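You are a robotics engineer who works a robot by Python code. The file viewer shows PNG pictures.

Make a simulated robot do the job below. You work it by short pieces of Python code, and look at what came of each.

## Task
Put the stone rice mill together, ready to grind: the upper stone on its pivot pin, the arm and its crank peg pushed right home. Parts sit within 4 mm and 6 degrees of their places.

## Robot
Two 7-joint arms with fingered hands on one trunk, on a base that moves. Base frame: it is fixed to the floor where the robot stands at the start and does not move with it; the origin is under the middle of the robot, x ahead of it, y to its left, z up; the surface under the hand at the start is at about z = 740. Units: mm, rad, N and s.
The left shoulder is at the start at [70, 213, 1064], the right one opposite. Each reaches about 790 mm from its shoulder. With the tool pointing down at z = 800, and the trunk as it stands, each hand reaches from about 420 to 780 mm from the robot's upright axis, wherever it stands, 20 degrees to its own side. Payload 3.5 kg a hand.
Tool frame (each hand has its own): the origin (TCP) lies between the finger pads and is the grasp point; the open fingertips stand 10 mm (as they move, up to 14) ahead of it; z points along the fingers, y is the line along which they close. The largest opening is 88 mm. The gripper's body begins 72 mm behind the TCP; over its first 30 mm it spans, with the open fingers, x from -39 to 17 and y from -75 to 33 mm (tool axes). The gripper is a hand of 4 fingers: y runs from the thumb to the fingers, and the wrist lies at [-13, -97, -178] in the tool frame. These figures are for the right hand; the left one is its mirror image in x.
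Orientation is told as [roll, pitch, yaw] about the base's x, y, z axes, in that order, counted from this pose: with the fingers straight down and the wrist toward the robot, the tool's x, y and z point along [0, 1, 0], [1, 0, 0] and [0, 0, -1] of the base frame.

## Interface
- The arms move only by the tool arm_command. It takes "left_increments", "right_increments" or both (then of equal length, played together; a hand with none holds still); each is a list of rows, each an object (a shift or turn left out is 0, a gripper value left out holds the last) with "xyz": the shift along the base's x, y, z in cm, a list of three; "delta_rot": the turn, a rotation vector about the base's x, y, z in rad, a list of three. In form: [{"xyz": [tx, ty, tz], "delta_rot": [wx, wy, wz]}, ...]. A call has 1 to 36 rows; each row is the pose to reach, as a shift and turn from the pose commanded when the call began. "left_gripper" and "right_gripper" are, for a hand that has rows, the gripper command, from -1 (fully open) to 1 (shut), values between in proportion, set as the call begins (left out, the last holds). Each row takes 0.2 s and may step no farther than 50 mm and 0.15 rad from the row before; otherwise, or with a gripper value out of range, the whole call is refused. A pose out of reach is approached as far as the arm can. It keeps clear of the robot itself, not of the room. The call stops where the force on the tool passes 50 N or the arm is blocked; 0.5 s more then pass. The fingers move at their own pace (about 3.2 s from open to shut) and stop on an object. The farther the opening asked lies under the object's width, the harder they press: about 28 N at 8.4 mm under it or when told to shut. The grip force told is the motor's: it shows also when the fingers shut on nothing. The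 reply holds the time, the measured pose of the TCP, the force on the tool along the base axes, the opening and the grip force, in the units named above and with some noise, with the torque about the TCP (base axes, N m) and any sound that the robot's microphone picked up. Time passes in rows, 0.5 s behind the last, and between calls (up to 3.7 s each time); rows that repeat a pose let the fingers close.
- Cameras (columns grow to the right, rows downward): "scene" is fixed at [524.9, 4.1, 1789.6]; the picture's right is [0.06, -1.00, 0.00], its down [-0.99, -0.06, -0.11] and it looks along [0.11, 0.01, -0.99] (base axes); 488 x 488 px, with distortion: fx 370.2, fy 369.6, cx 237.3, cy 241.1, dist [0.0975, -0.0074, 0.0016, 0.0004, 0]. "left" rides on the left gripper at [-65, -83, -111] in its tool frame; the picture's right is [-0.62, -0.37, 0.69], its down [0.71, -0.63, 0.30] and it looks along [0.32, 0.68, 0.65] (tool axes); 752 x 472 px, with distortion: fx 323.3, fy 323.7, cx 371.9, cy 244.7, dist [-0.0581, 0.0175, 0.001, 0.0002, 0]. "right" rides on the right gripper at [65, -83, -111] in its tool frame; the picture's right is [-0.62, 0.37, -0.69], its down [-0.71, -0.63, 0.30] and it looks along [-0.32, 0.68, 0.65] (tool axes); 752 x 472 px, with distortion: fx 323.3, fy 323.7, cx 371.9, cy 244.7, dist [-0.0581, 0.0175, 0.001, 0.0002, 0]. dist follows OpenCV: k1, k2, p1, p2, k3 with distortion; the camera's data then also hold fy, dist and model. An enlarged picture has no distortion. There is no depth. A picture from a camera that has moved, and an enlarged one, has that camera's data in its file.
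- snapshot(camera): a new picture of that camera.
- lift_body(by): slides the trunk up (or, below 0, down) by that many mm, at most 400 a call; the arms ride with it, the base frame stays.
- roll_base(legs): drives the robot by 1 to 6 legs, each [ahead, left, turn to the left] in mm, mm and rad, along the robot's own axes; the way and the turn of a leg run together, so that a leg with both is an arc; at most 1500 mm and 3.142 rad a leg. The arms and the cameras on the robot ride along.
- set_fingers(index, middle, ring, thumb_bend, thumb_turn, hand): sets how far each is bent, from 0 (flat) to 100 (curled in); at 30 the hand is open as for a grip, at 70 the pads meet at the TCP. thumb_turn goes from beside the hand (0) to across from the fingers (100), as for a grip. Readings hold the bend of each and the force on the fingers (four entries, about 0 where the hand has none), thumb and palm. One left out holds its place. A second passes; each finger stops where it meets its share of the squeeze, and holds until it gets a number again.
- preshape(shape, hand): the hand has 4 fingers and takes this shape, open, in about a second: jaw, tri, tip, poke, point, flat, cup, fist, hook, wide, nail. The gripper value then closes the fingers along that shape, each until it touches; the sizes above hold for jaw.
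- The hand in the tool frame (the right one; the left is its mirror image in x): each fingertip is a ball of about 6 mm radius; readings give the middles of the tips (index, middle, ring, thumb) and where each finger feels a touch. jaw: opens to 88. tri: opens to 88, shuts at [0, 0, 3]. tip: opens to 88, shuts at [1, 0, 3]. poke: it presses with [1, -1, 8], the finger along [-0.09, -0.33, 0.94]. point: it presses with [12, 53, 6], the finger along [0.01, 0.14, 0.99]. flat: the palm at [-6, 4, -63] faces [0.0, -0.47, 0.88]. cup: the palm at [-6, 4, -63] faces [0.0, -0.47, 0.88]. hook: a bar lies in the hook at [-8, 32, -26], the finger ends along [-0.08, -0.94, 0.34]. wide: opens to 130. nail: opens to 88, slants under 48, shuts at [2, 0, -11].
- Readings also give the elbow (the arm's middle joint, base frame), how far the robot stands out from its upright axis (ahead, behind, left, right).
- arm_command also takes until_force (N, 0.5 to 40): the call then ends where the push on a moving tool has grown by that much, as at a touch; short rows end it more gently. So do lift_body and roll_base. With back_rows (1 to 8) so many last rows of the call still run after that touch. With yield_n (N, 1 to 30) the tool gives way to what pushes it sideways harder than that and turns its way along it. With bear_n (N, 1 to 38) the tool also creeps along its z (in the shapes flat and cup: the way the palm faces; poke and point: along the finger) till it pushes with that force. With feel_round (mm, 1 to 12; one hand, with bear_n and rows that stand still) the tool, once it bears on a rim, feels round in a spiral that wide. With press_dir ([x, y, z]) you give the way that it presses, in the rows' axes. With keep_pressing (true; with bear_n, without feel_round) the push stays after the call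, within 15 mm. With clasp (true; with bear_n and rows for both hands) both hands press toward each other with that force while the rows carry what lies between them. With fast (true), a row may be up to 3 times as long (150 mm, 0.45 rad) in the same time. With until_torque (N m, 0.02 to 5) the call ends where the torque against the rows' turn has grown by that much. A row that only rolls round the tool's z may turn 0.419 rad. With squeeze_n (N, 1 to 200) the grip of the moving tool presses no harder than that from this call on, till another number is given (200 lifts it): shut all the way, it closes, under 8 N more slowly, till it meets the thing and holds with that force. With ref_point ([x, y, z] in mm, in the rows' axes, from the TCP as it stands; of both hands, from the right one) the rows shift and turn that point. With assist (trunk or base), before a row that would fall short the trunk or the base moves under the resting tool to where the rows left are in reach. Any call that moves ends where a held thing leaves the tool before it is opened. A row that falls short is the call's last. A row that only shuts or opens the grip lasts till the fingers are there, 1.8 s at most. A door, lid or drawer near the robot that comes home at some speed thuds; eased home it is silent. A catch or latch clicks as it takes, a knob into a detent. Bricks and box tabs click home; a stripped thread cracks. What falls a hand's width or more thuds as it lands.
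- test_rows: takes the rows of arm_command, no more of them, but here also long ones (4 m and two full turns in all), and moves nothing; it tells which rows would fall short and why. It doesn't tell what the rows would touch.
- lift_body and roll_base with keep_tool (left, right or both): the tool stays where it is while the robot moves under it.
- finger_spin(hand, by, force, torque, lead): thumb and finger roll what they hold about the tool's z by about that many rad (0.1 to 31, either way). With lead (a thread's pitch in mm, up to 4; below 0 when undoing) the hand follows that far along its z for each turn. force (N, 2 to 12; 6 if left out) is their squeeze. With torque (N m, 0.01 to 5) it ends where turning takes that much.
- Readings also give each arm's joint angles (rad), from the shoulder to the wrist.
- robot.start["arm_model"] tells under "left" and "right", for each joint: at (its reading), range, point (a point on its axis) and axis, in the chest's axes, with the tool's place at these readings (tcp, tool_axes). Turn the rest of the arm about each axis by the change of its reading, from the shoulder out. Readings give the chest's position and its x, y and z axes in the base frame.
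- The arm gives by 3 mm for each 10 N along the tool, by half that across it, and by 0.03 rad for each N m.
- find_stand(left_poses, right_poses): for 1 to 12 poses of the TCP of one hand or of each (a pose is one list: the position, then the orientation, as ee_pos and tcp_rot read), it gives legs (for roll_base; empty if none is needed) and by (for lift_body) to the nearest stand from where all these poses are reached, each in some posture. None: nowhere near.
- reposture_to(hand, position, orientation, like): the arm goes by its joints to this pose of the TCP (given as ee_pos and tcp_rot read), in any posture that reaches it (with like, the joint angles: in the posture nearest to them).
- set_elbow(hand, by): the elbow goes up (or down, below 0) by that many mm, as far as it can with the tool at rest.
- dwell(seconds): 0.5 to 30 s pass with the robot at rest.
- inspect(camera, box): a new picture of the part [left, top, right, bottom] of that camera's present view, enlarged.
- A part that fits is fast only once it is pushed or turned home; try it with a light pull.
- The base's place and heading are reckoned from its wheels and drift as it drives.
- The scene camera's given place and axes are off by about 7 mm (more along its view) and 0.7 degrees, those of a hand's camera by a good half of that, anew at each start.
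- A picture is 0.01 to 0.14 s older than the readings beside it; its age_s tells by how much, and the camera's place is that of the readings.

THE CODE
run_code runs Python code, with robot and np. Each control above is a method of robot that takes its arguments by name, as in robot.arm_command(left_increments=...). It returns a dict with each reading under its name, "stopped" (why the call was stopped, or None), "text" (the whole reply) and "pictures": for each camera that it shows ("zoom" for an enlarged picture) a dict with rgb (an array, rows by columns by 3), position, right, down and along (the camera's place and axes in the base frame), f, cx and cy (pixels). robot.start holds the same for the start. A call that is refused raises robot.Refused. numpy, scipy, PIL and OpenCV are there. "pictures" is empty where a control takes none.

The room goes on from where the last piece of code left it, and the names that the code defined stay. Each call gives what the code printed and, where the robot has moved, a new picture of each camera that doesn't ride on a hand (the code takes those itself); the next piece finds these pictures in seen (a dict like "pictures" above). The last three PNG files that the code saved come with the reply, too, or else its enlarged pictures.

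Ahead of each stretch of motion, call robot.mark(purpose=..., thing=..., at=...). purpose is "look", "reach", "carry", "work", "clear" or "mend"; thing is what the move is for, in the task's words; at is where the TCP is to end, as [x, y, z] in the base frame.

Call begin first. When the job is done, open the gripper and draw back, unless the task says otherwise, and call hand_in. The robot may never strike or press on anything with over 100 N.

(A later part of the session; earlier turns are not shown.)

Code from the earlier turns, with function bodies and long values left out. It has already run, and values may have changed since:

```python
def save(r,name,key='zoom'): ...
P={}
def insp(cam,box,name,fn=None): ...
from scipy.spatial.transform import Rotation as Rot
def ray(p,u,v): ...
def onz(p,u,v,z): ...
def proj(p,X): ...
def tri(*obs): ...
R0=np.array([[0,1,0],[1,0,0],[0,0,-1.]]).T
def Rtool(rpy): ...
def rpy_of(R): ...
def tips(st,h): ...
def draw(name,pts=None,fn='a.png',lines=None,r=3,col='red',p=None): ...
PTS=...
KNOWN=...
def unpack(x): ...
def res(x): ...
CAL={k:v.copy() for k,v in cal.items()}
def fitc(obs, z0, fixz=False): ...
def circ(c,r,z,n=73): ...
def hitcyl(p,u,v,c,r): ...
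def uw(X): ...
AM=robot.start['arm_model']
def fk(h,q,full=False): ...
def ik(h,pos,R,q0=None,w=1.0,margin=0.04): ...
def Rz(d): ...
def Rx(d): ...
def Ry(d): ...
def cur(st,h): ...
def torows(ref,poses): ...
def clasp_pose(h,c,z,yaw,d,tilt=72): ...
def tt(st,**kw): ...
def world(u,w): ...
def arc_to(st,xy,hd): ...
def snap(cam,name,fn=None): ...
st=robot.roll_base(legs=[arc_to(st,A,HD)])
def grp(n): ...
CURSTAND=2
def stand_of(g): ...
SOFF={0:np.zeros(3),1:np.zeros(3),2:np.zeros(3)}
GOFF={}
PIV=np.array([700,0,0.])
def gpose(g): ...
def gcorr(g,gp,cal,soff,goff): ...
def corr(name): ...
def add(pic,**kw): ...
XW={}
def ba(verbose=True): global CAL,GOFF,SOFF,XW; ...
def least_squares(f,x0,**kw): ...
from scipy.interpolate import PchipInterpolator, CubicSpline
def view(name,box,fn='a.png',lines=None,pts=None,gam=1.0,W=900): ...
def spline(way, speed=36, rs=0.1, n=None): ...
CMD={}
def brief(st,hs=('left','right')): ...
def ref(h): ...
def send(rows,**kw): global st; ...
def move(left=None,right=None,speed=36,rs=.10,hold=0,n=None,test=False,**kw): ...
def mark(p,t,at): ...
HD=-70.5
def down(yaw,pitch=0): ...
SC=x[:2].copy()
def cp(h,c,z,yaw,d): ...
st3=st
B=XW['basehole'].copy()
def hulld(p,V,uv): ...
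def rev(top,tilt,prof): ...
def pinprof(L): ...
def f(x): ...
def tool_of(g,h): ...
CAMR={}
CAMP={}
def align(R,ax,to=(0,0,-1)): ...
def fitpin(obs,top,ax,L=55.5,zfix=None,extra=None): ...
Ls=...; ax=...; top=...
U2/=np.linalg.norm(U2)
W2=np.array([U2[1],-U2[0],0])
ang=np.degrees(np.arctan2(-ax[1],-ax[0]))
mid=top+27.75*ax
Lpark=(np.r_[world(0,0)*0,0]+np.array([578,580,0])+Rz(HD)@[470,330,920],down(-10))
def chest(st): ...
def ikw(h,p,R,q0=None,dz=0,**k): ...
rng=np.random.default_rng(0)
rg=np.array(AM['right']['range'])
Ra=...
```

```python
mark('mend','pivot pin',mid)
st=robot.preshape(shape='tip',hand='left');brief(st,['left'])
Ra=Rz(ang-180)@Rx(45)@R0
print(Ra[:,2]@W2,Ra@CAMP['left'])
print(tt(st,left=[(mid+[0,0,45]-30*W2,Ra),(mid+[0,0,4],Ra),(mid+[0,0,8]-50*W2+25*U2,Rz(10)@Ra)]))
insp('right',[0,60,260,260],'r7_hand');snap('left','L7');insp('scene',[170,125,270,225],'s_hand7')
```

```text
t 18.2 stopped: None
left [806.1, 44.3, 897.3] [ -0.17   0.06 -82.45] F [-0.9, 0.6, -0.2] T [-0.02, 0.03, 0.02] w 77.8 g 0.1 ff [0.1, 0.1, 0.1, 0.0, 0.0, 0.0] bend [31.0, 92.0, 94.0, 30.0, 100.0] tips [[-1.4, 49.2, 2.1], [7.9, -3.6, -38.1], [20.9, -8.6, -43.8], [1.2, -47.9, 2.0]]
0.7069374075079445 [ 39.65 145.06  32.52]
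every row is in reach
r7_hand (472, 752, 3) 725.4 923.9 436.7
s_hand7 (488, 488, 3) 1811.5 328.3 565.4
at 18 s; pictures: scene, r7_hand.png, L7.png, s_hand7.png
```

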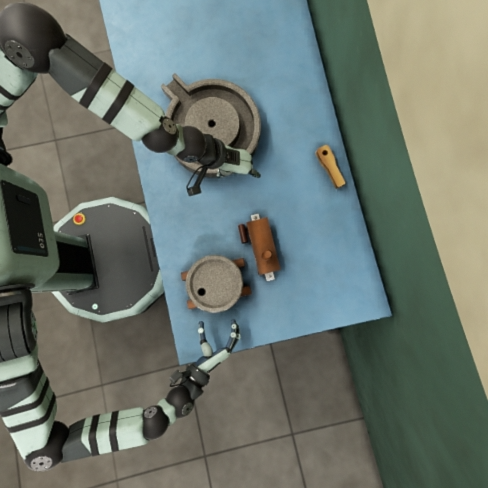

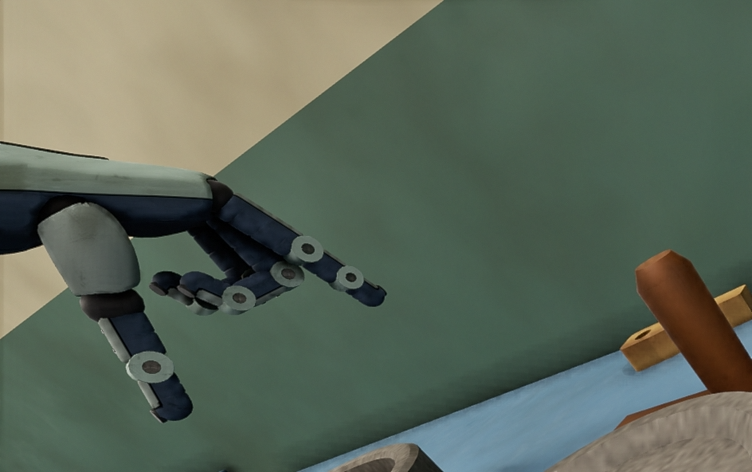

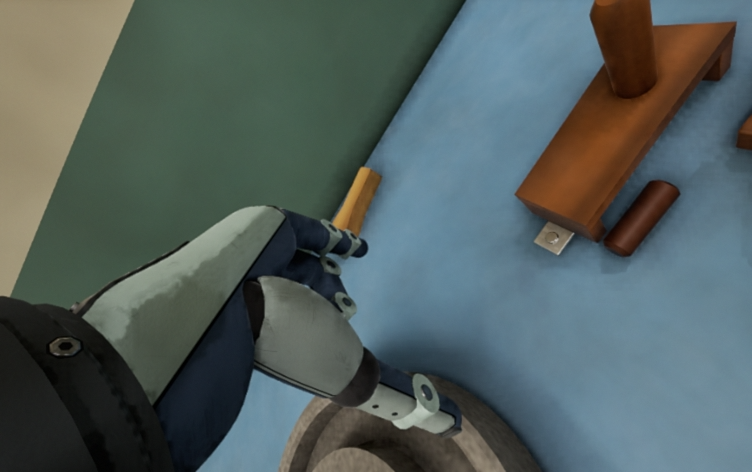

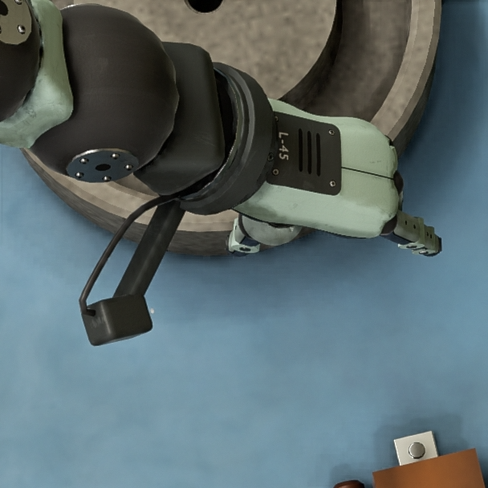

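```python
Ra=Rz(ang-180)@Rx(38)@R0
ga=mid*[1,1,0]+[0,0,750.3]-Ra@[0,0,2.7]
CMD['left']=None
p,R=ref('left')
move(left=[(p*.4+ga*.6+[0,0,25]-25*W2,Rz(ang-180+25)@Rx(26)@R0),(ga-Ra@[0,0,22],Ra)],left_gripper=-0.72)
insp('left',[320,200,560,450],'l8_pin');insp('scene',[200,185,282,267],'s_pin8')
view('l8_pin',[0,0,752,472],lines=Ls,pts=np.vstack([tips(st,'left')[[0,3]],tips(st,'left')[[0,3]]+Ra@[0,0,22]]))
```

```text
t 22.7 stopped: None
left [678.8, 29.7, 769.4] [  37.64   -0.11 -161.12] F [-0.4, 0.3, 0.1] T [-0.02, 0.03, 0.0] w 78.5 g 0.0 ff [0.1, 0.1, 0.0, 0.0, 0.0, 0.1] bend [34.0, 93.0, 95.0, 35.0, 98.0] tips [[-0.1, 43.5, 3.6], [6.7, -2.8, -40.5], [21.3, -6.3, -46.4], [-0.6, -44.0, 2.6]]
  > left joints allow a turn about the tool's z of: [0.698, -2.967]
l8_pin (472, 752, 3) 592.2 246.3 83.5
s_pin8 (488, 488, 3) 2201.6 221.9 333.6
at 23 s; pictures: scene, l8_pin.png, s_pin8.png, a.png
```

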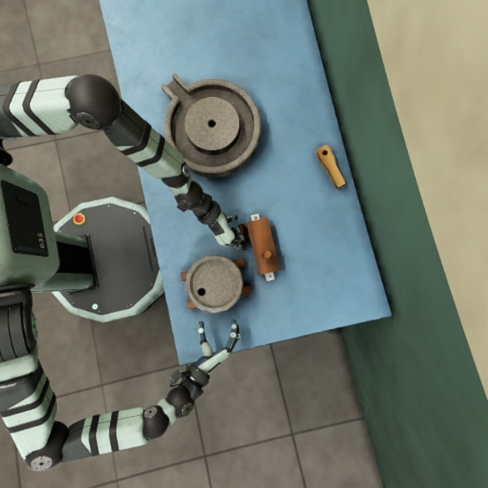

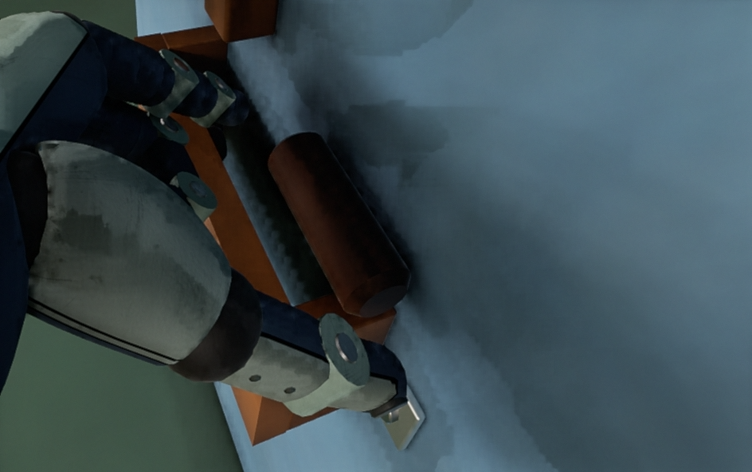

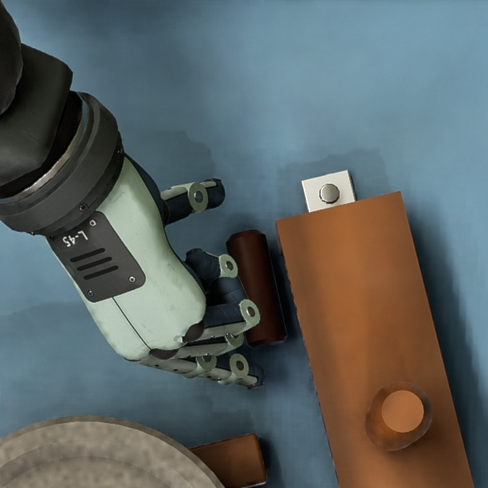

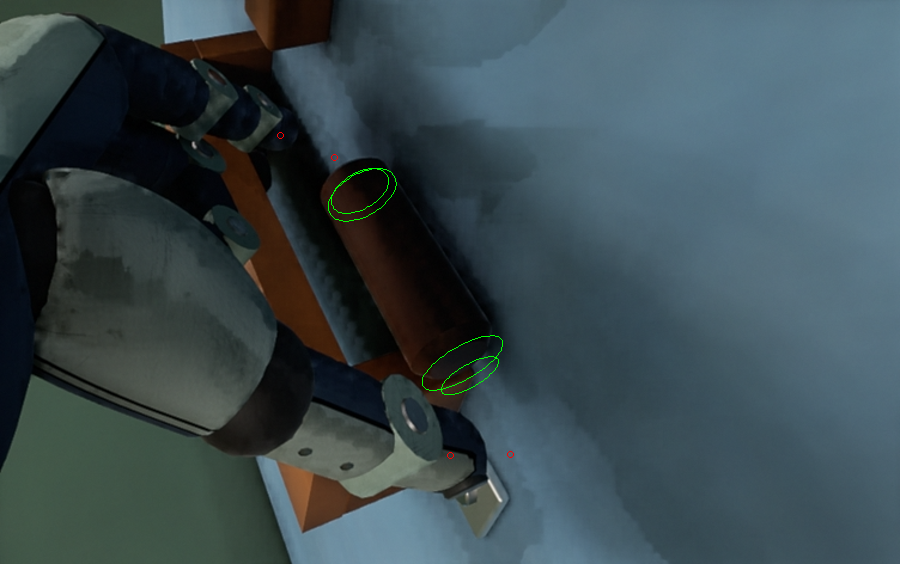

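```python
for k in('rFL','rFR','tabFL','tabFR','rNL'): print(k,proj(corr('l8_pin'),XW[k]))
print(tool_of('l8','left')[0],cur(st,'left')[0],ref('left')[0],np.degrees(rpy_of(tool_of('l8','left')[1])))
insp('left',[370,260,480,385],'l8_pinz')
view('l8_pinz',[0,0,752,472],gam=.55,W=752)
```

```text
rFL [[279.24 370.46]]
rFR [[260.59 454.33]]
tabFL [[428.38 428.8 ]]
tabFR [[408.61 459.17]]
rNL [[139.99  43.99]]
[678.28  32.53 769.75] [678.8  29.7 769.4] [677.95  30.56 769.76] [  37.75   -0.15 -161.19]
l8_pinz (472, 752, 3) 1201.0 175.6 -56.8
at 23 s; pictures: l8_pinz.png, a.png
```

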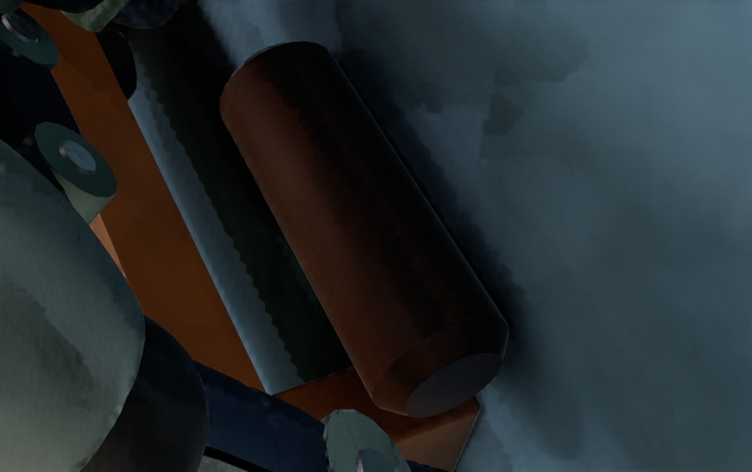

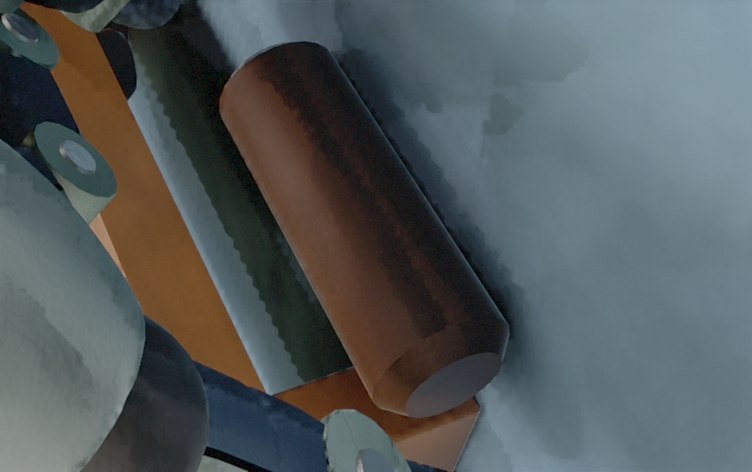

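```python
CAMP={'left':np.array([-65,-83.3,-111.3]),'right':np.array([65,-83.3,-111.3])}
s0=robot.start
KNOWN=KNOWN[:4]
ft=lambda s_,h,i:np.array(s_[h+'_fingertips'][i],float)
TK=[('l_f',331,92,ft(s0,'left',0)),('l_f',307,123,ft(s0,'left',1)),('l_f',276,146,ft(s0,'left',2)),('l_f',480,398,ft(s0,'left',3)),
('r_f',403,85,ft(s0,'right',0)),('r_f',426,116,ft(s0,'right',1)),('r_f',456,141,ft(s0,'right',2)),('r_f',258,388,ft(s0,'right',3)),
('l3_rack',216,164,ft(st3,'left',0)),('l3_rack',188,192,ft(st3,'left',1)),('l3_rack',154,216,ft(st3,'left',2)),('l3_rack',293,331,ft(st3,'left',3)),
('r3_stone',652,62,ft(st3,'right',0)),('r3_stone',677,94,ft(st3,'right',1)),('r3_stone',709,119,ft(st3,'right',2)),('r3_stone',526,320,ft(st3,'right',3)),
('l8_pin',232,109,ft(st,'left',0)),('l8_pin',381,380,ft(st,'left',3))]
def toolcam(name,cal=None):
    h='left' if name[0] in 'lL' else 'right';c=(cal or CAL)[h[0]];p=dict(P[name]);M=CAMR[h]
    p['position']=CAMP[h]+M@c[:3];p['right'],p['down'],p['along']=(M@Rot.from_rotvec(np.radians(c[3:])).as_matrix()).T;return p
add('l8_pin',rFR=(253,445),tabFL=(424,418),tabFR=(403,449),rNL=(137,37))
def ba(verbose=True):
    global CAL,SOFF,GOFF,XW
    names=[n for n in PTS if len(PTS[n])>1]
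    gs=sorted({grp(o[0]) for n in names for o in PTS[n]}|{grp(k[0]) for k in KNOWN});gp={g:gpose(g) for g in gs}
    ss=sorted({stand_of(g) for g in gs}-{CURSTAND})
    def un(x):
        cal={'s':x[0:6],'l':x[6:12],'r':x[12:18]};i=18
        so={CURSTAND:np.zeros(3)}
        for s_ in ss: so[s_]=x[i:i+3];i+=3
        go={}
        for g in gs: go[g]=x[i:i+6];i+=6
        return cal,so,go,dict(zip(names,x[i:].reshape(-1,3)))
    def pr(c,cp,Y):
        p=dict(P[c]);p['position']=cp[0];p['right'],p['down'],p['along']=cp[1].T;return proj(p,Y)[0]
    def res(x):
        cal,so,go,X=un(x);cp={g:gcorr(g,gp[g],cal,so,go) for g in gs}
        r=[cal['s']/[7,7,10,.6,.6,.6],cal['l']/[4,4,6,.35,.35,.35],cal['r']/[4,4,6,.35,.35,.35]]
        for s_ in ss: r.append(so[s_]/[30,30,3])
        for g in gs: r.append(go[g]/[1.2,1.2,1.2,.1,.1,.1])
        for n in names:
            for c,u,v in PTS[n]: r.append((pr(c,cp[grp(c)],X[n])-[u,v])/1.2)
        for c,u,v,Y in KNOWN:
            o=so[stand_of(grp(c))];Y2=Rz(o[2])@(Y-PIV)+PIV+[o[0],o[1],0]
            r.append((pr(c,cp[grp(c)],Y2)-[u,v])/4)
        for c,u,v,Y in TK: r.append((proj(toolcam(c,cal),Y)[0]-[u,v])/3)
        z=np.array([X[n][2] for n in ('rFR','rFL','rNL','rNR')]);r.append((z-z.mean())/.3)
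        return np.concatenate(r)
    x0=np.concatenate([CAL['s'],CAL['l'],CAL['r']]+[SOFF.get(s_,np.zeros(3)) for s_ in ss]+[GOFF.get(g,np.zeros(6)) for g in gs]+[tri(*[(corr(c),u,v) for c,u,v in PTS[n]])[0] for n in names])
    s=least_squares(res,x0,x_scale='jac')
    CAL,SOFF,GOFF,XW=un(s.x)
    print('cost',s.cost,CAL,SOFF)
    if verbose:
        for n in names: print(n,XW[n],max(np.linalg.norm(proj(corr(c),XW[n])[0]-[u,v]).round(1) for c,u,v in PTS[n]))
ba()
def truetool(name):
    a=corr(name);b=toolcam(name);R=np.c_[a['right'],a['down'],a['along']]@np.c_[b['right'],b['down'],b['along']].T
    return a['position']-R@b['position'],R
for g in GOFF: print(g,gpose(g)[1]@GOFF[g][:3],GOFF[g][3:])
print(truetool('l8_pin')[0],ref('left')[0])
top,ax,Ls=fitpin({'l6_pin2':[(262,327),(402,156),(498,190),(346,371),(425,149),(320,374),(290,365)],'l8_pinz':[(220,108),(372,398),(330,52),(507,325),(295,41),(425,417),(480,391),(245,62)]},top,ax)
mid=top+27.75*ax;print(top,ax,mid)
```

```text
cost 36.298687917046855 {'s': array([-4.67,  1.15, -7.63,  0.26, -0.97, -0.27]), 'l': array([-4.16, -5.55, -1.47,  0.03,  0.26, -0.34]), 'r': array([ 0.2 , -2.32,  0.09,  0.3 , -0.08, -0.17])} {2: array([0., 0., 0.]), 0: array([22.74, -0.98,  2.97]), 1: array([19.86,  3.79,  2.88])}
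basehole [969.68 137.52 807.55] 0.6
pintop [680.07 -33.29 832.78] 1.3
pegtop [623.52 -54.2  855.37] 1.1
rFR [732.6  -46.   777.51] 2.6
rFL [711.96  10.32 777.39] 1.0
rNL [570.78 -41.44 777.37] 0.7
rNR [591.28 -97.77 777.4 ] 1.1
screw [570.13 -73.38 740.98] 0.7
tabNL [556.81 -65.94 739.81] 1.6
tabNR [565.05 -87.79 739.98] 1.8
tabFL [738.68   0.55 739.72] 1.3
armhole [ 939.14 -188.23  761.7 ] 0.5
armE1 [ 844.66 -235.69  761.63] 2.0
armE2 [ 855.1  -252.73  761.74] 0.7
feed [507.65 105.09 814.37] 0.4
bat1 [550.64 176.36 757.07] 0.3
bat2 [475.84 148.92 753.83] 0.3
bat3 [454.26 141.12 755.64] 0.1
bat4 [612.36   8.07 758.1 ] 1.1
bat5 [591.18  -0.11 758.57] 1.9
tabFR [746.75 -21.48 739.62] 1.1
screwF [733.62 -13.35 743.73] 1.5
l0 [-0.36 -0.72  0.68] [ 0.03 -0.01 -0.01]
l2 [-0.87 -0.53  0.28] [ 0.02  0.05 -0.05]
l3 [-0.   -1.42 -0.29] [-0.01 -0.06  0.04]
l6 [-0.44 -0.14  0.5 ] [0.01 0.01 0.01]
l8 [ 2.09 -0.34 -0.69] [-0.03  0.02 -0.03]
r0 [-0.26  1.04  0.17] [ 0.   -0.07  0.04]
r1 [0.03 0.   0.16] [-0.   -0.02 -0.  ]
r2 [-0.    1.43  0.  ] [ 0.02  0.01 -0.02]
r3 [-0.1   0.88 -1.31] [-0.02  0.06 -0.01]
s0 [-0.05  0.11  0.08] [ 0.01 -0.01 -0.01]
[681.45  32.4  768.77] [677.95  30.56 769.76]
rms 1.6730243887030447
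[708.73  25.93 749.13] [-0.94 -0.34 -0.02] [682.65  16.47 748.62]
at 23 s; pictures: none, as the robot has not moved
```

```python
off=truetool('l8_pin')[0]-ref('left')[0]
ga=mid*[1,1,0]+[0,0,749.8]-Ra@[0,0,3]-off*.7
move(left=[(ga,Ra)],speed=12,until_force=8)
send({'left':[ref('left')]},left_gripper=0.0,squeeze_n=6)
insp('left',[320,200,560,450],'l9_pin');insp('scene',[200,185,282,267],'s_pin9')
```

```text
t 24.0 stopped: None
left [681.3, 17.0, 751.9] [  37.59   -0.23 -161.  ] F [-0.5, 1.2, -1.1] T [-0.03, 0.02, -0.04] w 78.5 g 0.1 ff [0.1, 0.0, 0.0, 0.0, 0.1, 0.0] bend [34.0, 93.0, 95.0, 35.0, 98.0] tips [[-0.1, 43.5, 3.6], [6.7, -2.8, -40.5], [21.3, -6.3, -46.4], [-0.6, -44.0, 2.6]]
  > left joints allow a turn about the tool's z of: [0.698, -2.793]
t 25.3 stopped: None
left [682.0, 15.5, 753.0] [  37.59   -0.23 -161.  ] F [0.4, 0.1, 0.6] T [-0.02, -0.02, 0.03] w 53.6 g 6.1 ff [4.4, 0.0, 0.0, 0.0, 4.4, 0.1] bend [46.0, 97.0, 98.0, 45.0, 100.0] tips [[0.4, 31.9, 3.1], [6.7, -2.7, -43.8], [21.1, -5.3, -50.3], [-0.1, -31.9, 3.2]]
  > left_mean force: [-0.27, -0.02, -0.11]
  > left_touch: [[0.3, 28.3, 4.3], -, -, [0.0, -27.4, 2.9]]
  > right_mean force: [0.09, 0.17, 0.03]
  > left joints allow a turn about the tool's z of: [0.698, -2.793]
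l9_pin (472, 752, 3) 592.2 246.3 83.5
s_pin9 (488, 488, 3) 2201.6 221.9 333.6
at 25 s; pictures: scene, l9_pin.png, s_pin9.png
```

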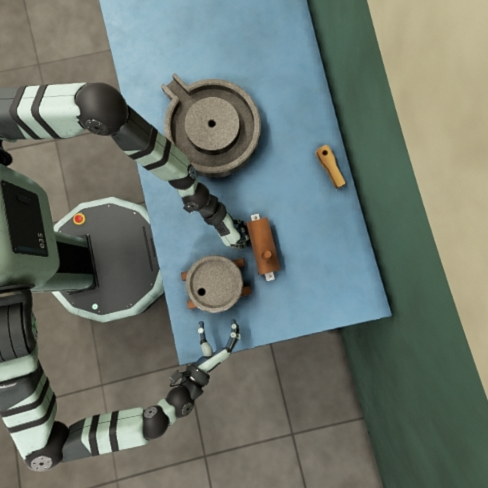

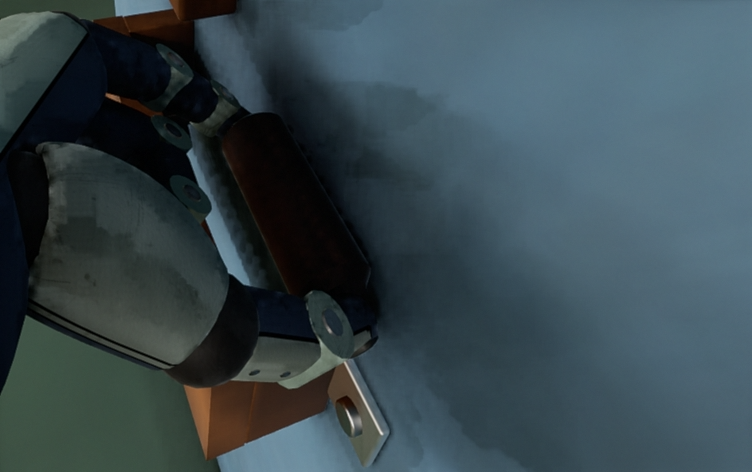

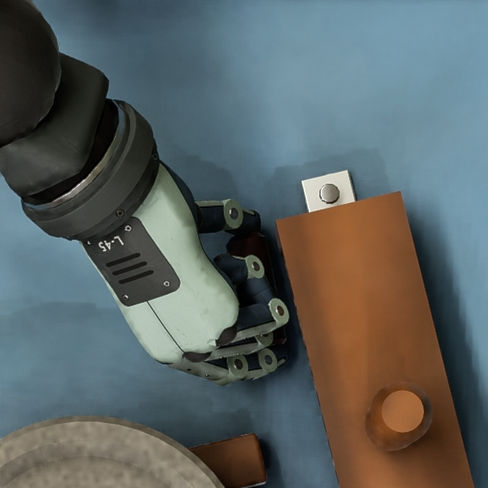

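```python
sh=-58*W2+22*U2
Rb=Rz(ang-90)@Rx(-38)@R0
gb=top+sh+12*ax
print(tt(st,left=[(ga+sh,Ra),(ga+sh+[0,0,30],Ra),(gb+[0,0,40],Rb),(gb,Rb),(gb+[0,0,100],Rb),(B+[0,0,70],Rz(HD-55)@Rx(52)@R0),(B+[0,0,20],Rz(HD-55)@Rx(52)@R0)]))
mark('mend','pivot pin',ga+sh)
move(left=[(ga+sh*.4+[0,0,2.5],Ra),(ga+sh,Ra)],speed=16)
insp('left',[320,200,560,450],'l10_pin')
```

```text
every row is in reach
t 27.3 stopped: None
left [680.7, 80.8, 752.9] [  37.59   -0.23 -161.  ] F [1.0, 0.2, 1.5] T [0.01, 0.01, 0.03] w 53.6 g 6.2 ff [4.2, 0.0, 0.1, 0.1, 4.7, 0.0] bend [46.0, 100.0, 100.0, 45.0, 99.0] tips [[0.4, 31.9, 3.1], [6.5, -2.1, -48.7], [21.1, -3.7, -54.7], [-0.1, -31.9, 3.2]]
  > left_touch: [[-0.8, 28.1, 5.0], -, -, [-0.5, -28.0, 3.2]]
  > left joints allow a turn about the tool's z of: [0.698, -2.618]
l10_pin (472, 752, 3) 592.2 246.3 83.5
at 27 s; pictures: scene, l10_pin.png
```

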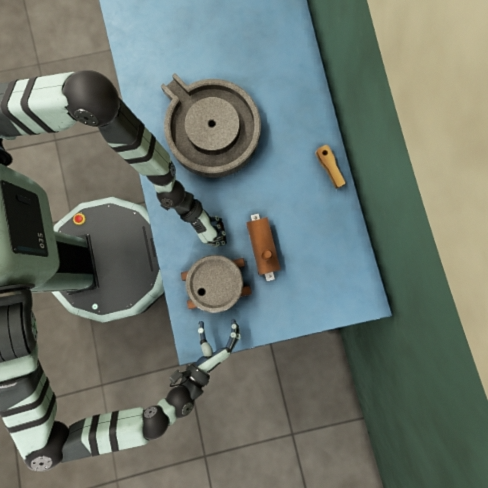

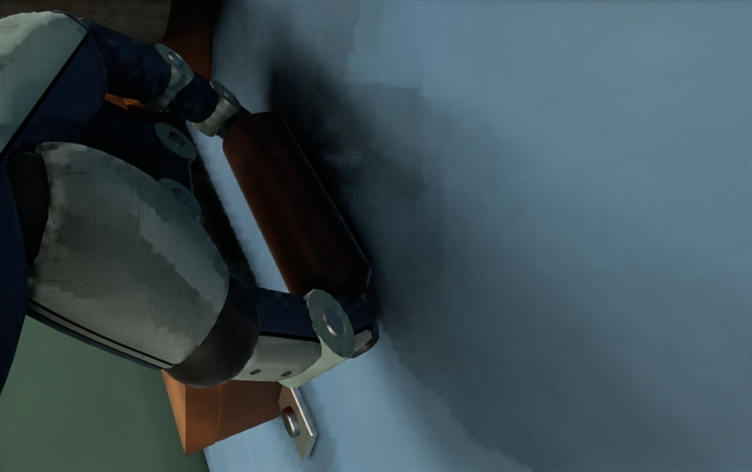

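```python
mark('mend','pivot pin',gb)
send({'left':[ref('left')]},left_gripper=-0.55)
p,R=ref('left')
move(left=[(p+[0,0,22],Ra),(gb+[0,0,36]+8*U2,Rz(ang-135)@R0),(gb+[0,0,24]+12*U2,Rb)],rs=.12,speed=25)
insp('left',[340,220,540,420],'l11_pin');insp('scene',[180,180,262,262],'s_pin11')
```

```text
t 28.8 stopped: None
left [680.6, 80.8, 752.6] [  37.59   -0.11 -161.  ] F [0.7, 0.1, 0.9] T [0.01, 0.0, -0.01] w 70.8 g 0.2 ff [0.0, 0.0, 0.0, 0.1, 0.0, 0.1] bend [38.0, 93.0, 96.0, 37.0, 99.0] tips [[0.4, 39.9, 3.2], [7.1, -2.6, -40.4], [21.2, -6.7, -47.0], [-0.3, -39.9, 3.2]]
  > left_mean force: [0.27, 0.02, 0.0]
  > right_mean force: [-0.13, -0.24, -0.2]
  > left joints allow a turn about the tool's z of: [0.698, -2.618]
Traceback (most recent call last):
  File "code39", line 5, in <module>
    move(left=[(p+[0,0,22],Ra),(gb+[0,0,36]+8*U2,Rz(ang-135)@R0),(gb+[0,0,24]+12*U2,Rb)],rs=.12,speed=25)
    ~~~~^^^^^^^^^^^^^^^^^^^^^^^^^^^^^^^^^^^^^^^^^^^^^^^^^^^^^^^^^^^^^^^^^^^^^^^^^^^^^^^^^^^^^^^^^^^^^^^^^
  File "code21", line 47, in move
    return send(rows,**kw)
  File "code21", line 36, in send
    st=robot.arm_command(**a,**kw)
Refused: row 9 steps farther than a row can; nothing moved
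at 29 s; pictures: scene
```

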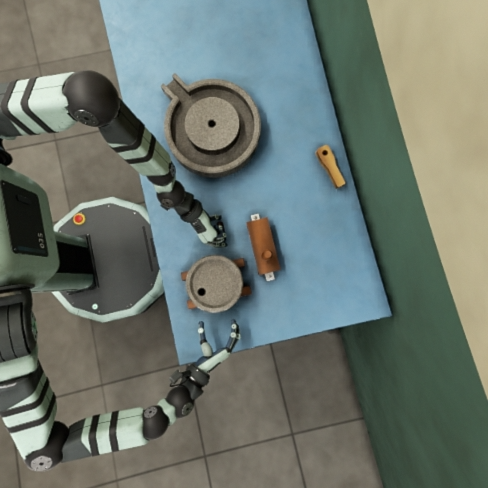

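```python
def spline(way,speed=36,rs=0.10,n=None):
    ps=np.array([w[0] for w in way],float);R_0=way[0][1]
    rv=np.array([Rot.from_matrix(w[1]@R_0.T).as_rotvec() for w in way])
    L=lambda Q:np.r_[0,np.cumsum(np.maximum(np.linalg.norm(np.diff(Q[:,:3],axis=0),axis=1)/speed,np.linalg.norm(np.diff(Q[:,3:],axis=0),axis=1)/rs)+1e-6)]
    Q=np.c_[ps,rv];s=L(Q);D=PchipInterpolator(s,Q)(np.linspace(0,s[-1],400));s=L(D)
    n=n or max(2,int(np.ceil(s[-1]*1.25)))
    t=np.arange(1,n+1)/n;a=.2;e=np.where(t<a,t*t/(2*a),np.where(t>1-a,1-a-(1-t)**2/(2*a),t-a/2))/(1-a)
    V=np.array([np.interp(e*s[-1],s,D[:,k]) for k in range(6)]).T
    return [(v[:3],Rot.from_rotvec(v[3:]).as_matrix()@R_0) for v in V]
def mixR(A,Bm,t): return Rot.from_rotvec(t*Rot.from_matrix(Bm@A.T).as_rotvec()).as_matrix()@A
move(left=[(p+[0,0,22],mixR(Ra,Rb,.04)),(gb+[0,0,34],mixR(Ra,Rb,.5)),(gb+[0,0,24]+12*U2,Rb)],rs=.13,speed=25)
insp('left',[340,220,540,420],'l11_pin');insp('scene',[180,180,262,262],'s_pin11')
```

```text
t 33.1 stopped: None
left [709.4, 87.4, 771.7] [-37.76  -0.11 -71.22] F [0.7, 1.1, -0.2] T [0.01, 0.03, 0.02] w 71.5 g 0.0 ff [0.0, 0.0, 0.1, 0.0, 0.0, 0.1] bend [38.0, 93.0, 95.0, 37.0, 100.0] tips [[0.4, 39.9, 3.2], [7.1, -2.6, -40.4], [21.2, -6.7, -47.0], [-0.3, -39.9, 3.2]]
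  > left joints allow a turn about the tool's z of: [4.189, -4.363]
l11_pin (472, 752, 3) 744.3 214.5 57.7
s_pin11 (488, 488, 3) 2203.7 340.5 363.3
at 33 s; pictures: scene, l11_pin.png, s_pin11.png
```

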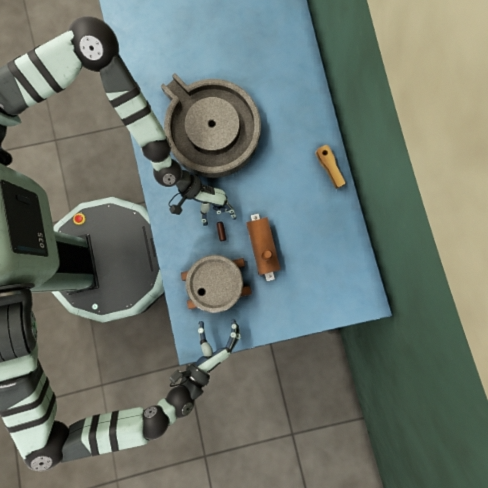

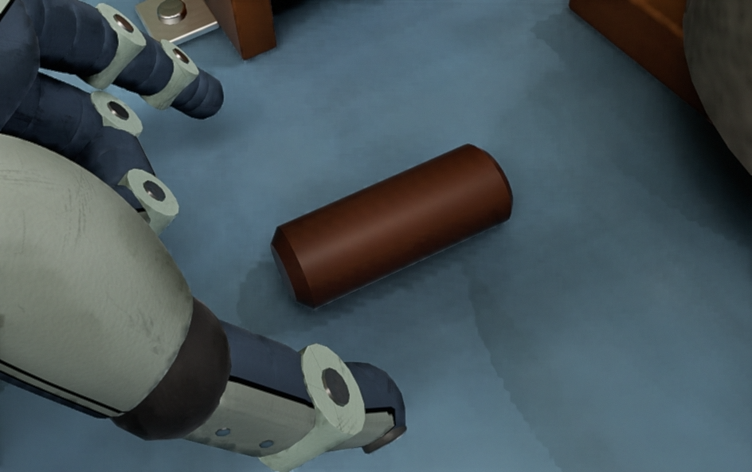

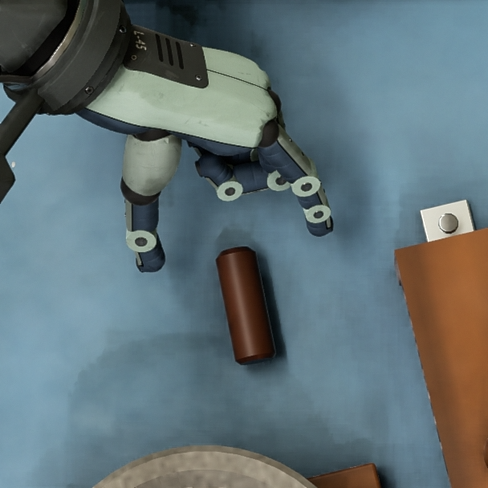

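```python
st11=st
print(proj(corr('l11_pin'),XW['screwF']),proj(corr('s_pin11'),tips(st,'left')[[0,3]]))
top,ax,Ls=fitpin({'s_pin11':[(217,262),(235,359),(256,254),(275,353),(235,247),(256,363)]},top+sh,ax,zfix=749);print(top,ax)
top2,ax2,Ls=fitpin({'l11_pin':[(278,226),(467,144),(316,306),(509,219),(271,246),(513,200),(490,155),(299,300),(282,275)]},top,ax,zfix=749);print(top2,ax2)
print(truetool('l11_pin')[0],ref('left')[0],cur(st,'left')[0])
view('l11_pin',[200,100,560,350],lines=Ls,gam=.7,W=700)
```

```text
[[169.66   8.67]] [[314.76 224.79]
 [149.76 260.79]]
rms 0.5815053997526248
[707.89  86.92 748.99] [-0.95 -0.3  -0.  ]
rms 1.9981765369819928
[707.78  86.35 747.87] [-0.95 -0.31 -0.  ]
[710.07  87.67 772.12] [709.49  87.99 772.91] [709.4  87.4 771.7]
at 33 s; pictures: a.png
```

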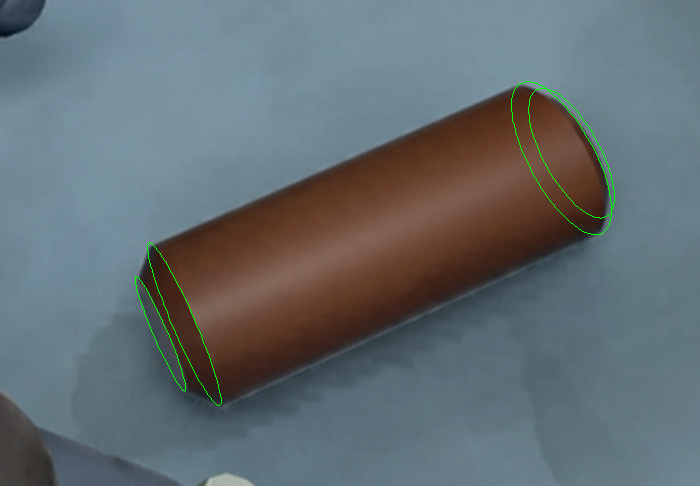

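```python
Rb=Rz(17.9-90)@Rx(-38)@R0
axh=-np.array([np.cos(np.radians(17.9)),np.sin(np.radians(17.9)),0])
gb=np.array([707.6,86.7,749.0])+14*axh-Rb@[0,0,3]
mark('mend','pivot pin',gb)
move(left=[(gb,Rb)],speed=10,left_gripper=0.25,until_force=6)
insp('left',[340,240,520,400],'l12_pin')
view('l12_pin',[0,0,752,472],lines=Ls,pts=tips(st,'left')[[0,3]],gam=.7,W=752)
```

```text
t 34.6 stopped: None
left [696.9, 83.0, 750.2] [-37.7    0.06 -71.79] F [-0.6, -0.2, -0.3] T [0.03, -0.02, 0.01] w 31.6 g 0.1 ff [0.0, 0.0, 0.1, 0.0, 0.2, 0.0] bend [54.0, 93.0, 95.0, 56.0, 100.0] tips [[0.0, 21.8, 4.2], [7.1, -2.6, -40.4], [21.2, -6.7, -47.0], [-0.1, -23.8, 3.0]]
  > left joints allow a turn about the tool's z of: [4.189, -1.92]
l12_pin (472, 752, 3) 934.5 203.8 13.8
at 35 s; pictures: scene, l12_pin.png, a.png
```

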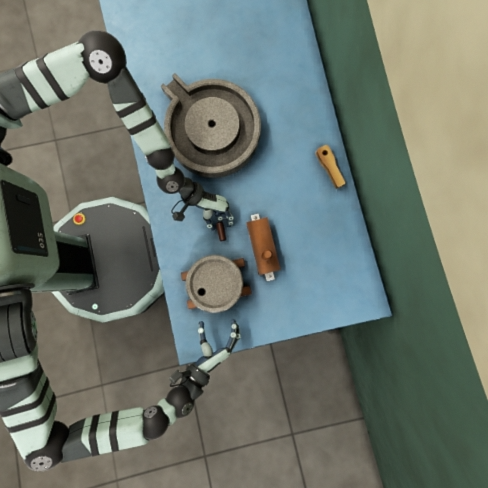

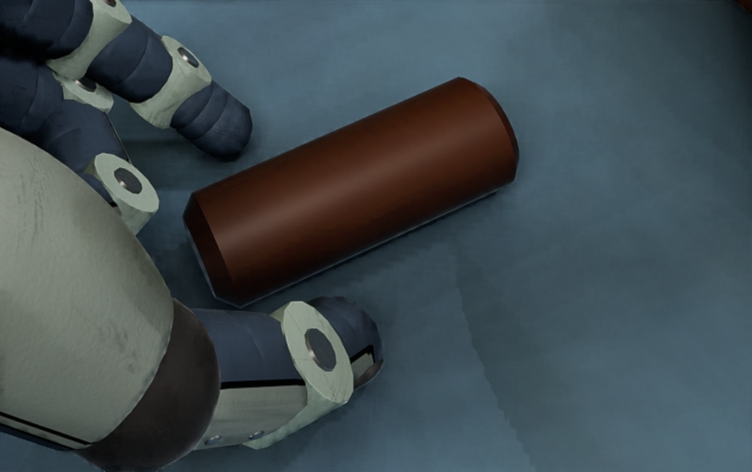

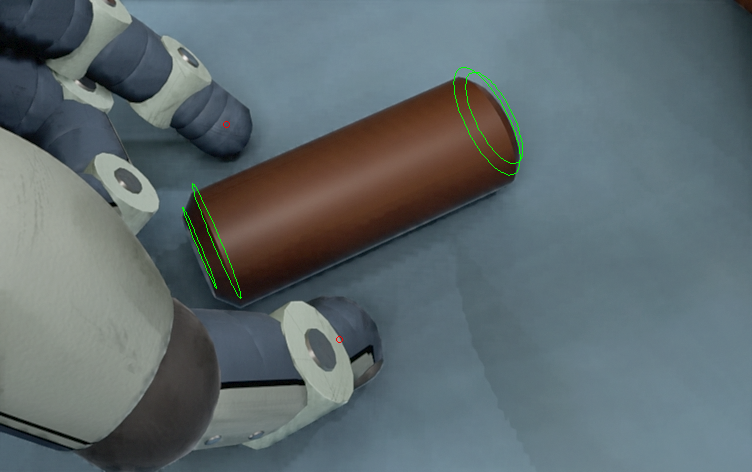

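```python
send({'left':[ref('left')]},left_gripper=0.8,squeeze_n=6)
insp('left',[340,240,520,400],'l13_pin')
mark('carry','pivot pin',B+[0,0,14])
move(left=[(gb+[0,0,24],Rb)],speed=9)
insp('left',[340,240,520,400],'l14_pin')
```

```text
t 35.9 stopped: None
left [697.0, 83.0, 750.1] [-37.76   0.06 -71.79] F [-0.8, 0.0, 0.6] T [0.01, 0.0, -0.03] w 14.7 g 3.2 ff [3.5, 0.1, 0.0, 0.0, 3.4, 0.0] bend [63.0, 97.0, 98.0, 62.0, 100.0] tips [[-1.9, 13.2, 4.4], [7.1, -3.5, -43.5], [21.2, -5.6, -50.4], [-0.3, -15.7, 2.3]]
  > left_mean force: [-0.07, 0.13, 0.21]
  > left_touch: [[-0.6, 8.3, 3.6], -, -, [-1.0, -11.7, 2.7]]
  > right_mean force: [0.23, 0.13, 0.22]
  > left joints allow a turn about the tool's z of: [4.189, -1.92]
l13_pin (472, 752, 3) 934.5 203.8 13.8
t 37.2 stopped: None
left [696.5, 82.2, 773.8] [-37.76   0.06 -71.79] F [0.0, 0.4, -0.8] T [-0.01, 0.01, 0.02] w 14.7 g 2.8 ff [3.4, 0.0, 0.0, 0.0, 3.3, 0.0] bend [63.0, 97.0, 99.0, 62.0, 100.0] tips [[-1.9, 13.2, 4.4], [7.6, -3.3, -44.8], [20.8, -5.1, -51.0], [-0.3, -15.7, 2.3]]
  > left_touch: [[-0.6, 9.3, 2.5], -, -, [-0.8, -11.7, 2.2]]
  > left joints allow a turn about the tool's z of: [4.189, -1.92]
l14_pin (472, 752, 3) 934.5 203.8 13.8
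at 37 s; pictures: scene, l13_pin.png, l14_pin.png
```

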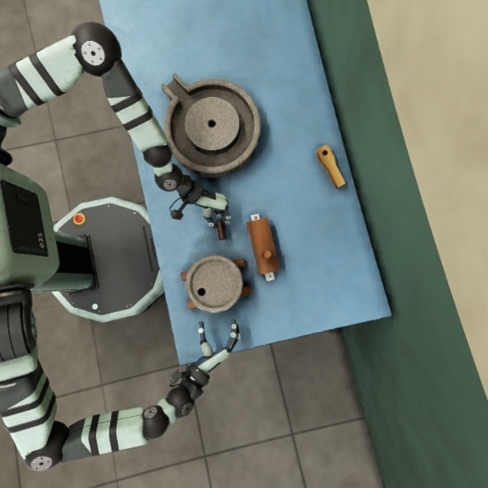

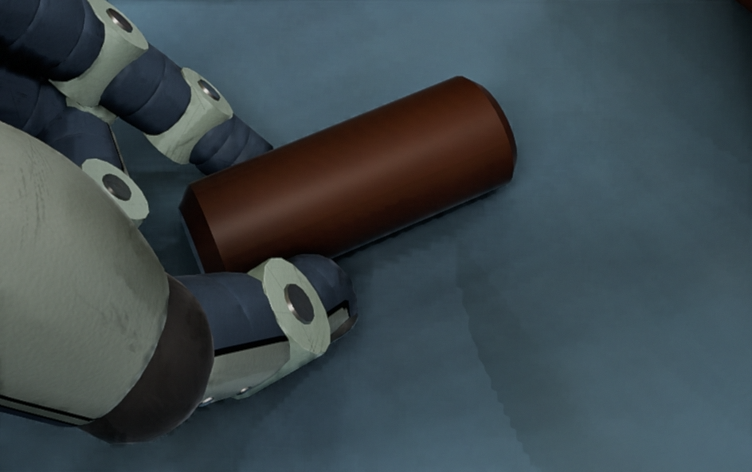

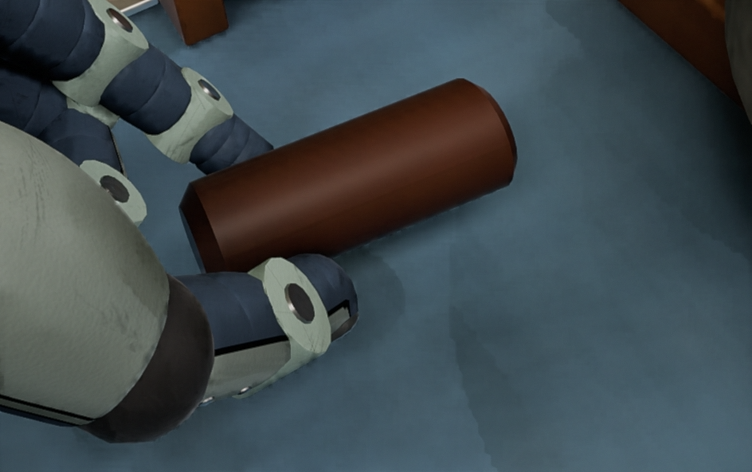

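```python
pin_ax=Rb.T@axh; pin_bot=np.array([-1,-1.2,3.2])+42*pin_ax
Rp=Rz(HD-55)@Rx(52)@R0;print(Rp@pin_ax)
B=XW['basehole'].copy()
tgt=B+[0,0,7]-Rp@pin_bot
p,R=ref('left')
mark('carry','pivot pin',tgt+[0,0,-37])
move(left=[((p*.8+tgt*.2)*[1,1,0]+[0,0,845],mixR(R,Rp,.3)),((p*.4+tgt*.6)*[1,1,0]+[0,0,875],mixR(R,Rp,.7)),((p*.05+tgt*.95)*[1,1,0]+[0,0,868],mixR(R,Rp,.98)),(tgt,Rp)],speed=28,rs=.11)
st15=st
insp('left',[340,230,580,400],'l15_pin');insp('right',[0,215,130,335],'r15_pin');insp('scene',[170,80,252,162],'s_pin15')
```

```text
[ 0.  0. -1.]
t 41.9 stopped: None
left [968.2, 138.9, 858.6] [  52.02    0.34 -125.31] F [-0.5, -1.1, 0.1] T [-0.03, -0.02, -0.02] w 14.2 g 2.9 ff [3.0, 0.0, 0.0, 0.0, 3.0, 0.1] bend [63.0, 97.0, 99.0, 63.0, 100.0] tips [[-0.3, 13.3, 4.5], [7.6, -3.3, -44.8], [20.8, -5.1, -51.0], [-0.4, -15.5, 2.9]]
  > left_touch: [[-0.3, 8.3, 2.6], -, -, [-1.9, -10.9, 1.2]]
  > left joints allow a turn about the tool's z of: [1.92, -1.571]
l15_pin (472, 752, 3) 872.0 130.1 40.8
r15_pin (472, 752, 3) 1211.0 1542.5 118.5
s_pin15 (488, 488, 3) 2216.6 400.3 955.2
at 42 s; pictures: scene, l15_pin.png, r15_pin.png, s_pin15.png
```

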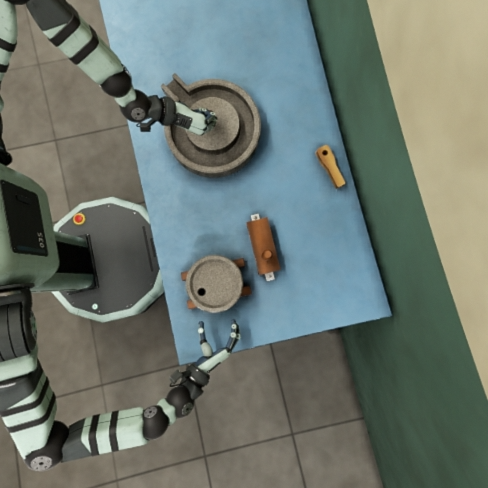

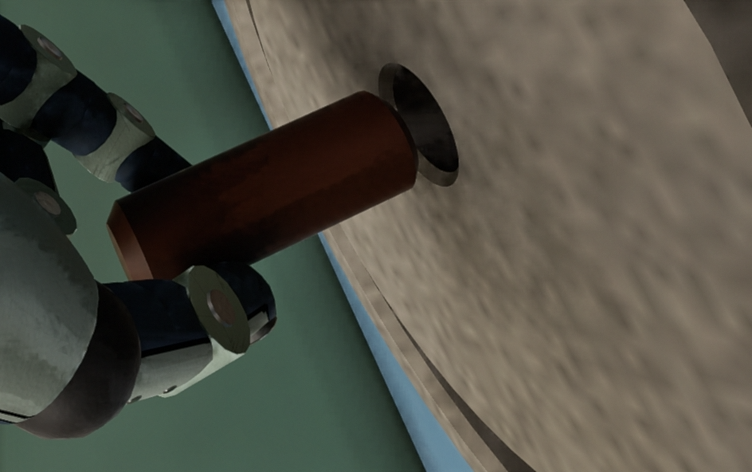

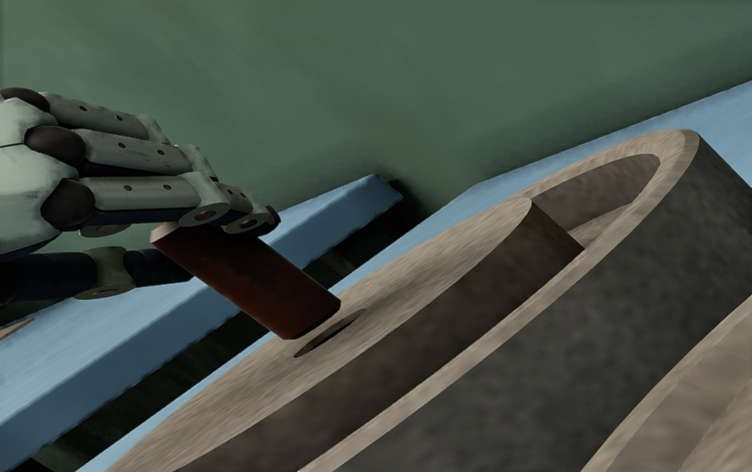

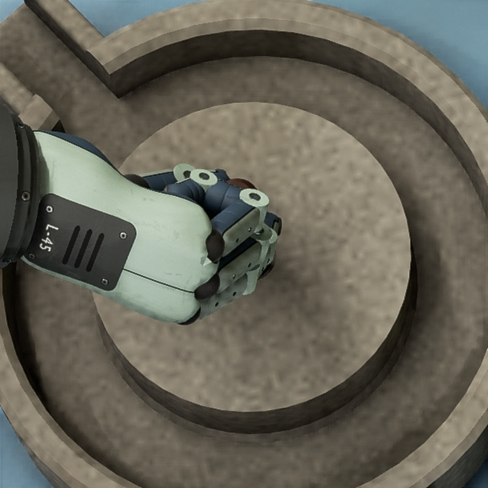

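```python
def anchor(name,X,uv):
    # shift this picture's camera sideways so that known point X falls on uv
    g=grp(name);GOFF.setdefault(g,np.zeros(6));o,d=ray(corr(name),*uv);e=(X-o)-d*((X-o)@d)
    GOFF[g]=GOFF[g]+np.r_[gpose(g)[1].T@e,0,0,0];return e
print(anchor('l15_pin',B,(418.5,124.5)),anchor('r15_pin',B,(329.5,333)))
top,ax,Ls=fitpin({'l15_pin':[(116,201),(250,140),(360,92),(414,186),(320,232),(107,224),(418,160),(388,100),(128,278)],'r15_pin':[(152,243),(284,338),(341,301),(275,251),(322,325),(157,227)]},tgt+[0,0,10],[0.001,0,-1],L=55)
print(top,np.degrees(ax),top+55*ax,B,top+55*ax-B)
view('l15_pin',[80,40,500,300],lines=Ls+[circ(B,12.5,B[2])],gam=.6,W=800);view('r15_pin',[120,190,400,380],lines=Ls+[circ(B,12.5,B[2])],gam=.6,W=800,fn='b.png')
```

```text
[-0.2   0.73 -1.72] [-0.37  1.93 -2.3 ]
rms 1.2069917469104494
[970.17 137.88 867.91] [ -0.42  -0.94 -57.29] [969.77 136.98 812.92] [969.68 137.52 807.55] [ 0.1  -0.54  5.37]
at 42 s; pictures: a.png, b.png
```

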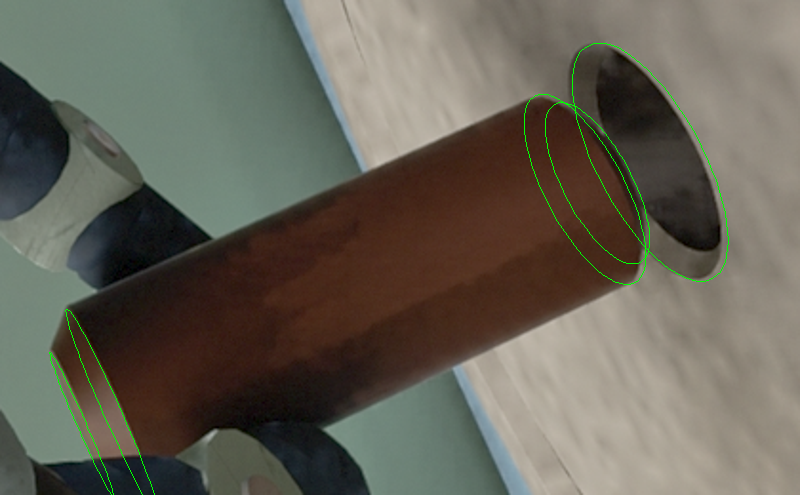

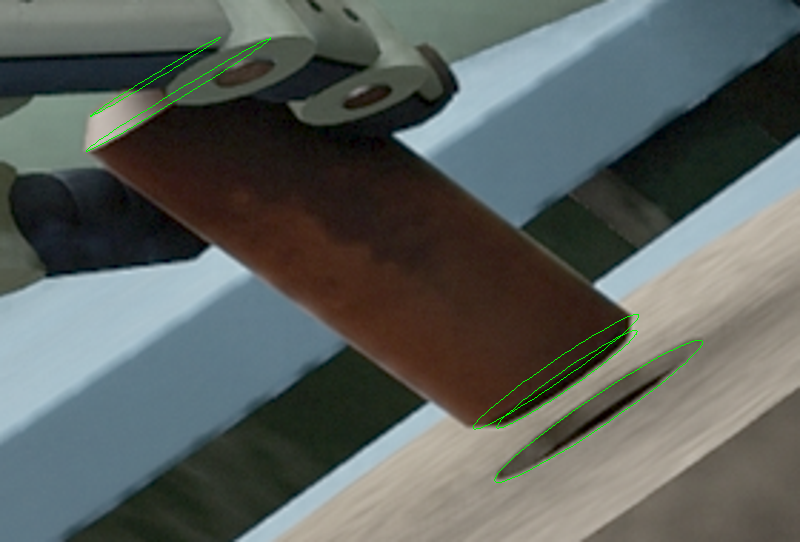

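```python
p,R=ref('left');p0=p.copy()
move(left=[(p+[-.1,.3,-37],R)],speed=5,until_force=3)
print(p0-cur(st,'left')[0])
insp('left',[340,230,580,400],'l16_pin');insp('right',[0,215,130,335],'r16_pin')
```

```text
t 44.3 stopped: None
left [968.0, 138.2, 823.0] [  52.02    0.34 -125.31] F [-1.0, -0.7, 1.7] T [0.02, 0.0, -0.01] w 13.8 g 3.1 ff [3.7, 0.1, 0.1, 0.0, 2.3, 0.0] bend [62.0, 97.0, 99.0, 63.0, 100.0] tips [[-0.3, 13.3, 4.5], [7.6, -3.3, -44.8], [20.8, -5.1, -51.0], [0.1, -15.2, 3.4]]
  > left_touch: [[-0.9, 9.4, 2.2], -, -, [-1.5, -9.5, 0.7]]
  > left joints allow a turn about the tool's z of: [1.92, -1.396]
[-0.57 -0.55 36.31]
l16_pin (472, 752, 3) 872.0 130.1 40.8
r16_pin (472, 752, 3) 1211.0 1542.5 118.5
at 44 s; pictures: scene, l16_pin.png, r16_pin.png
```

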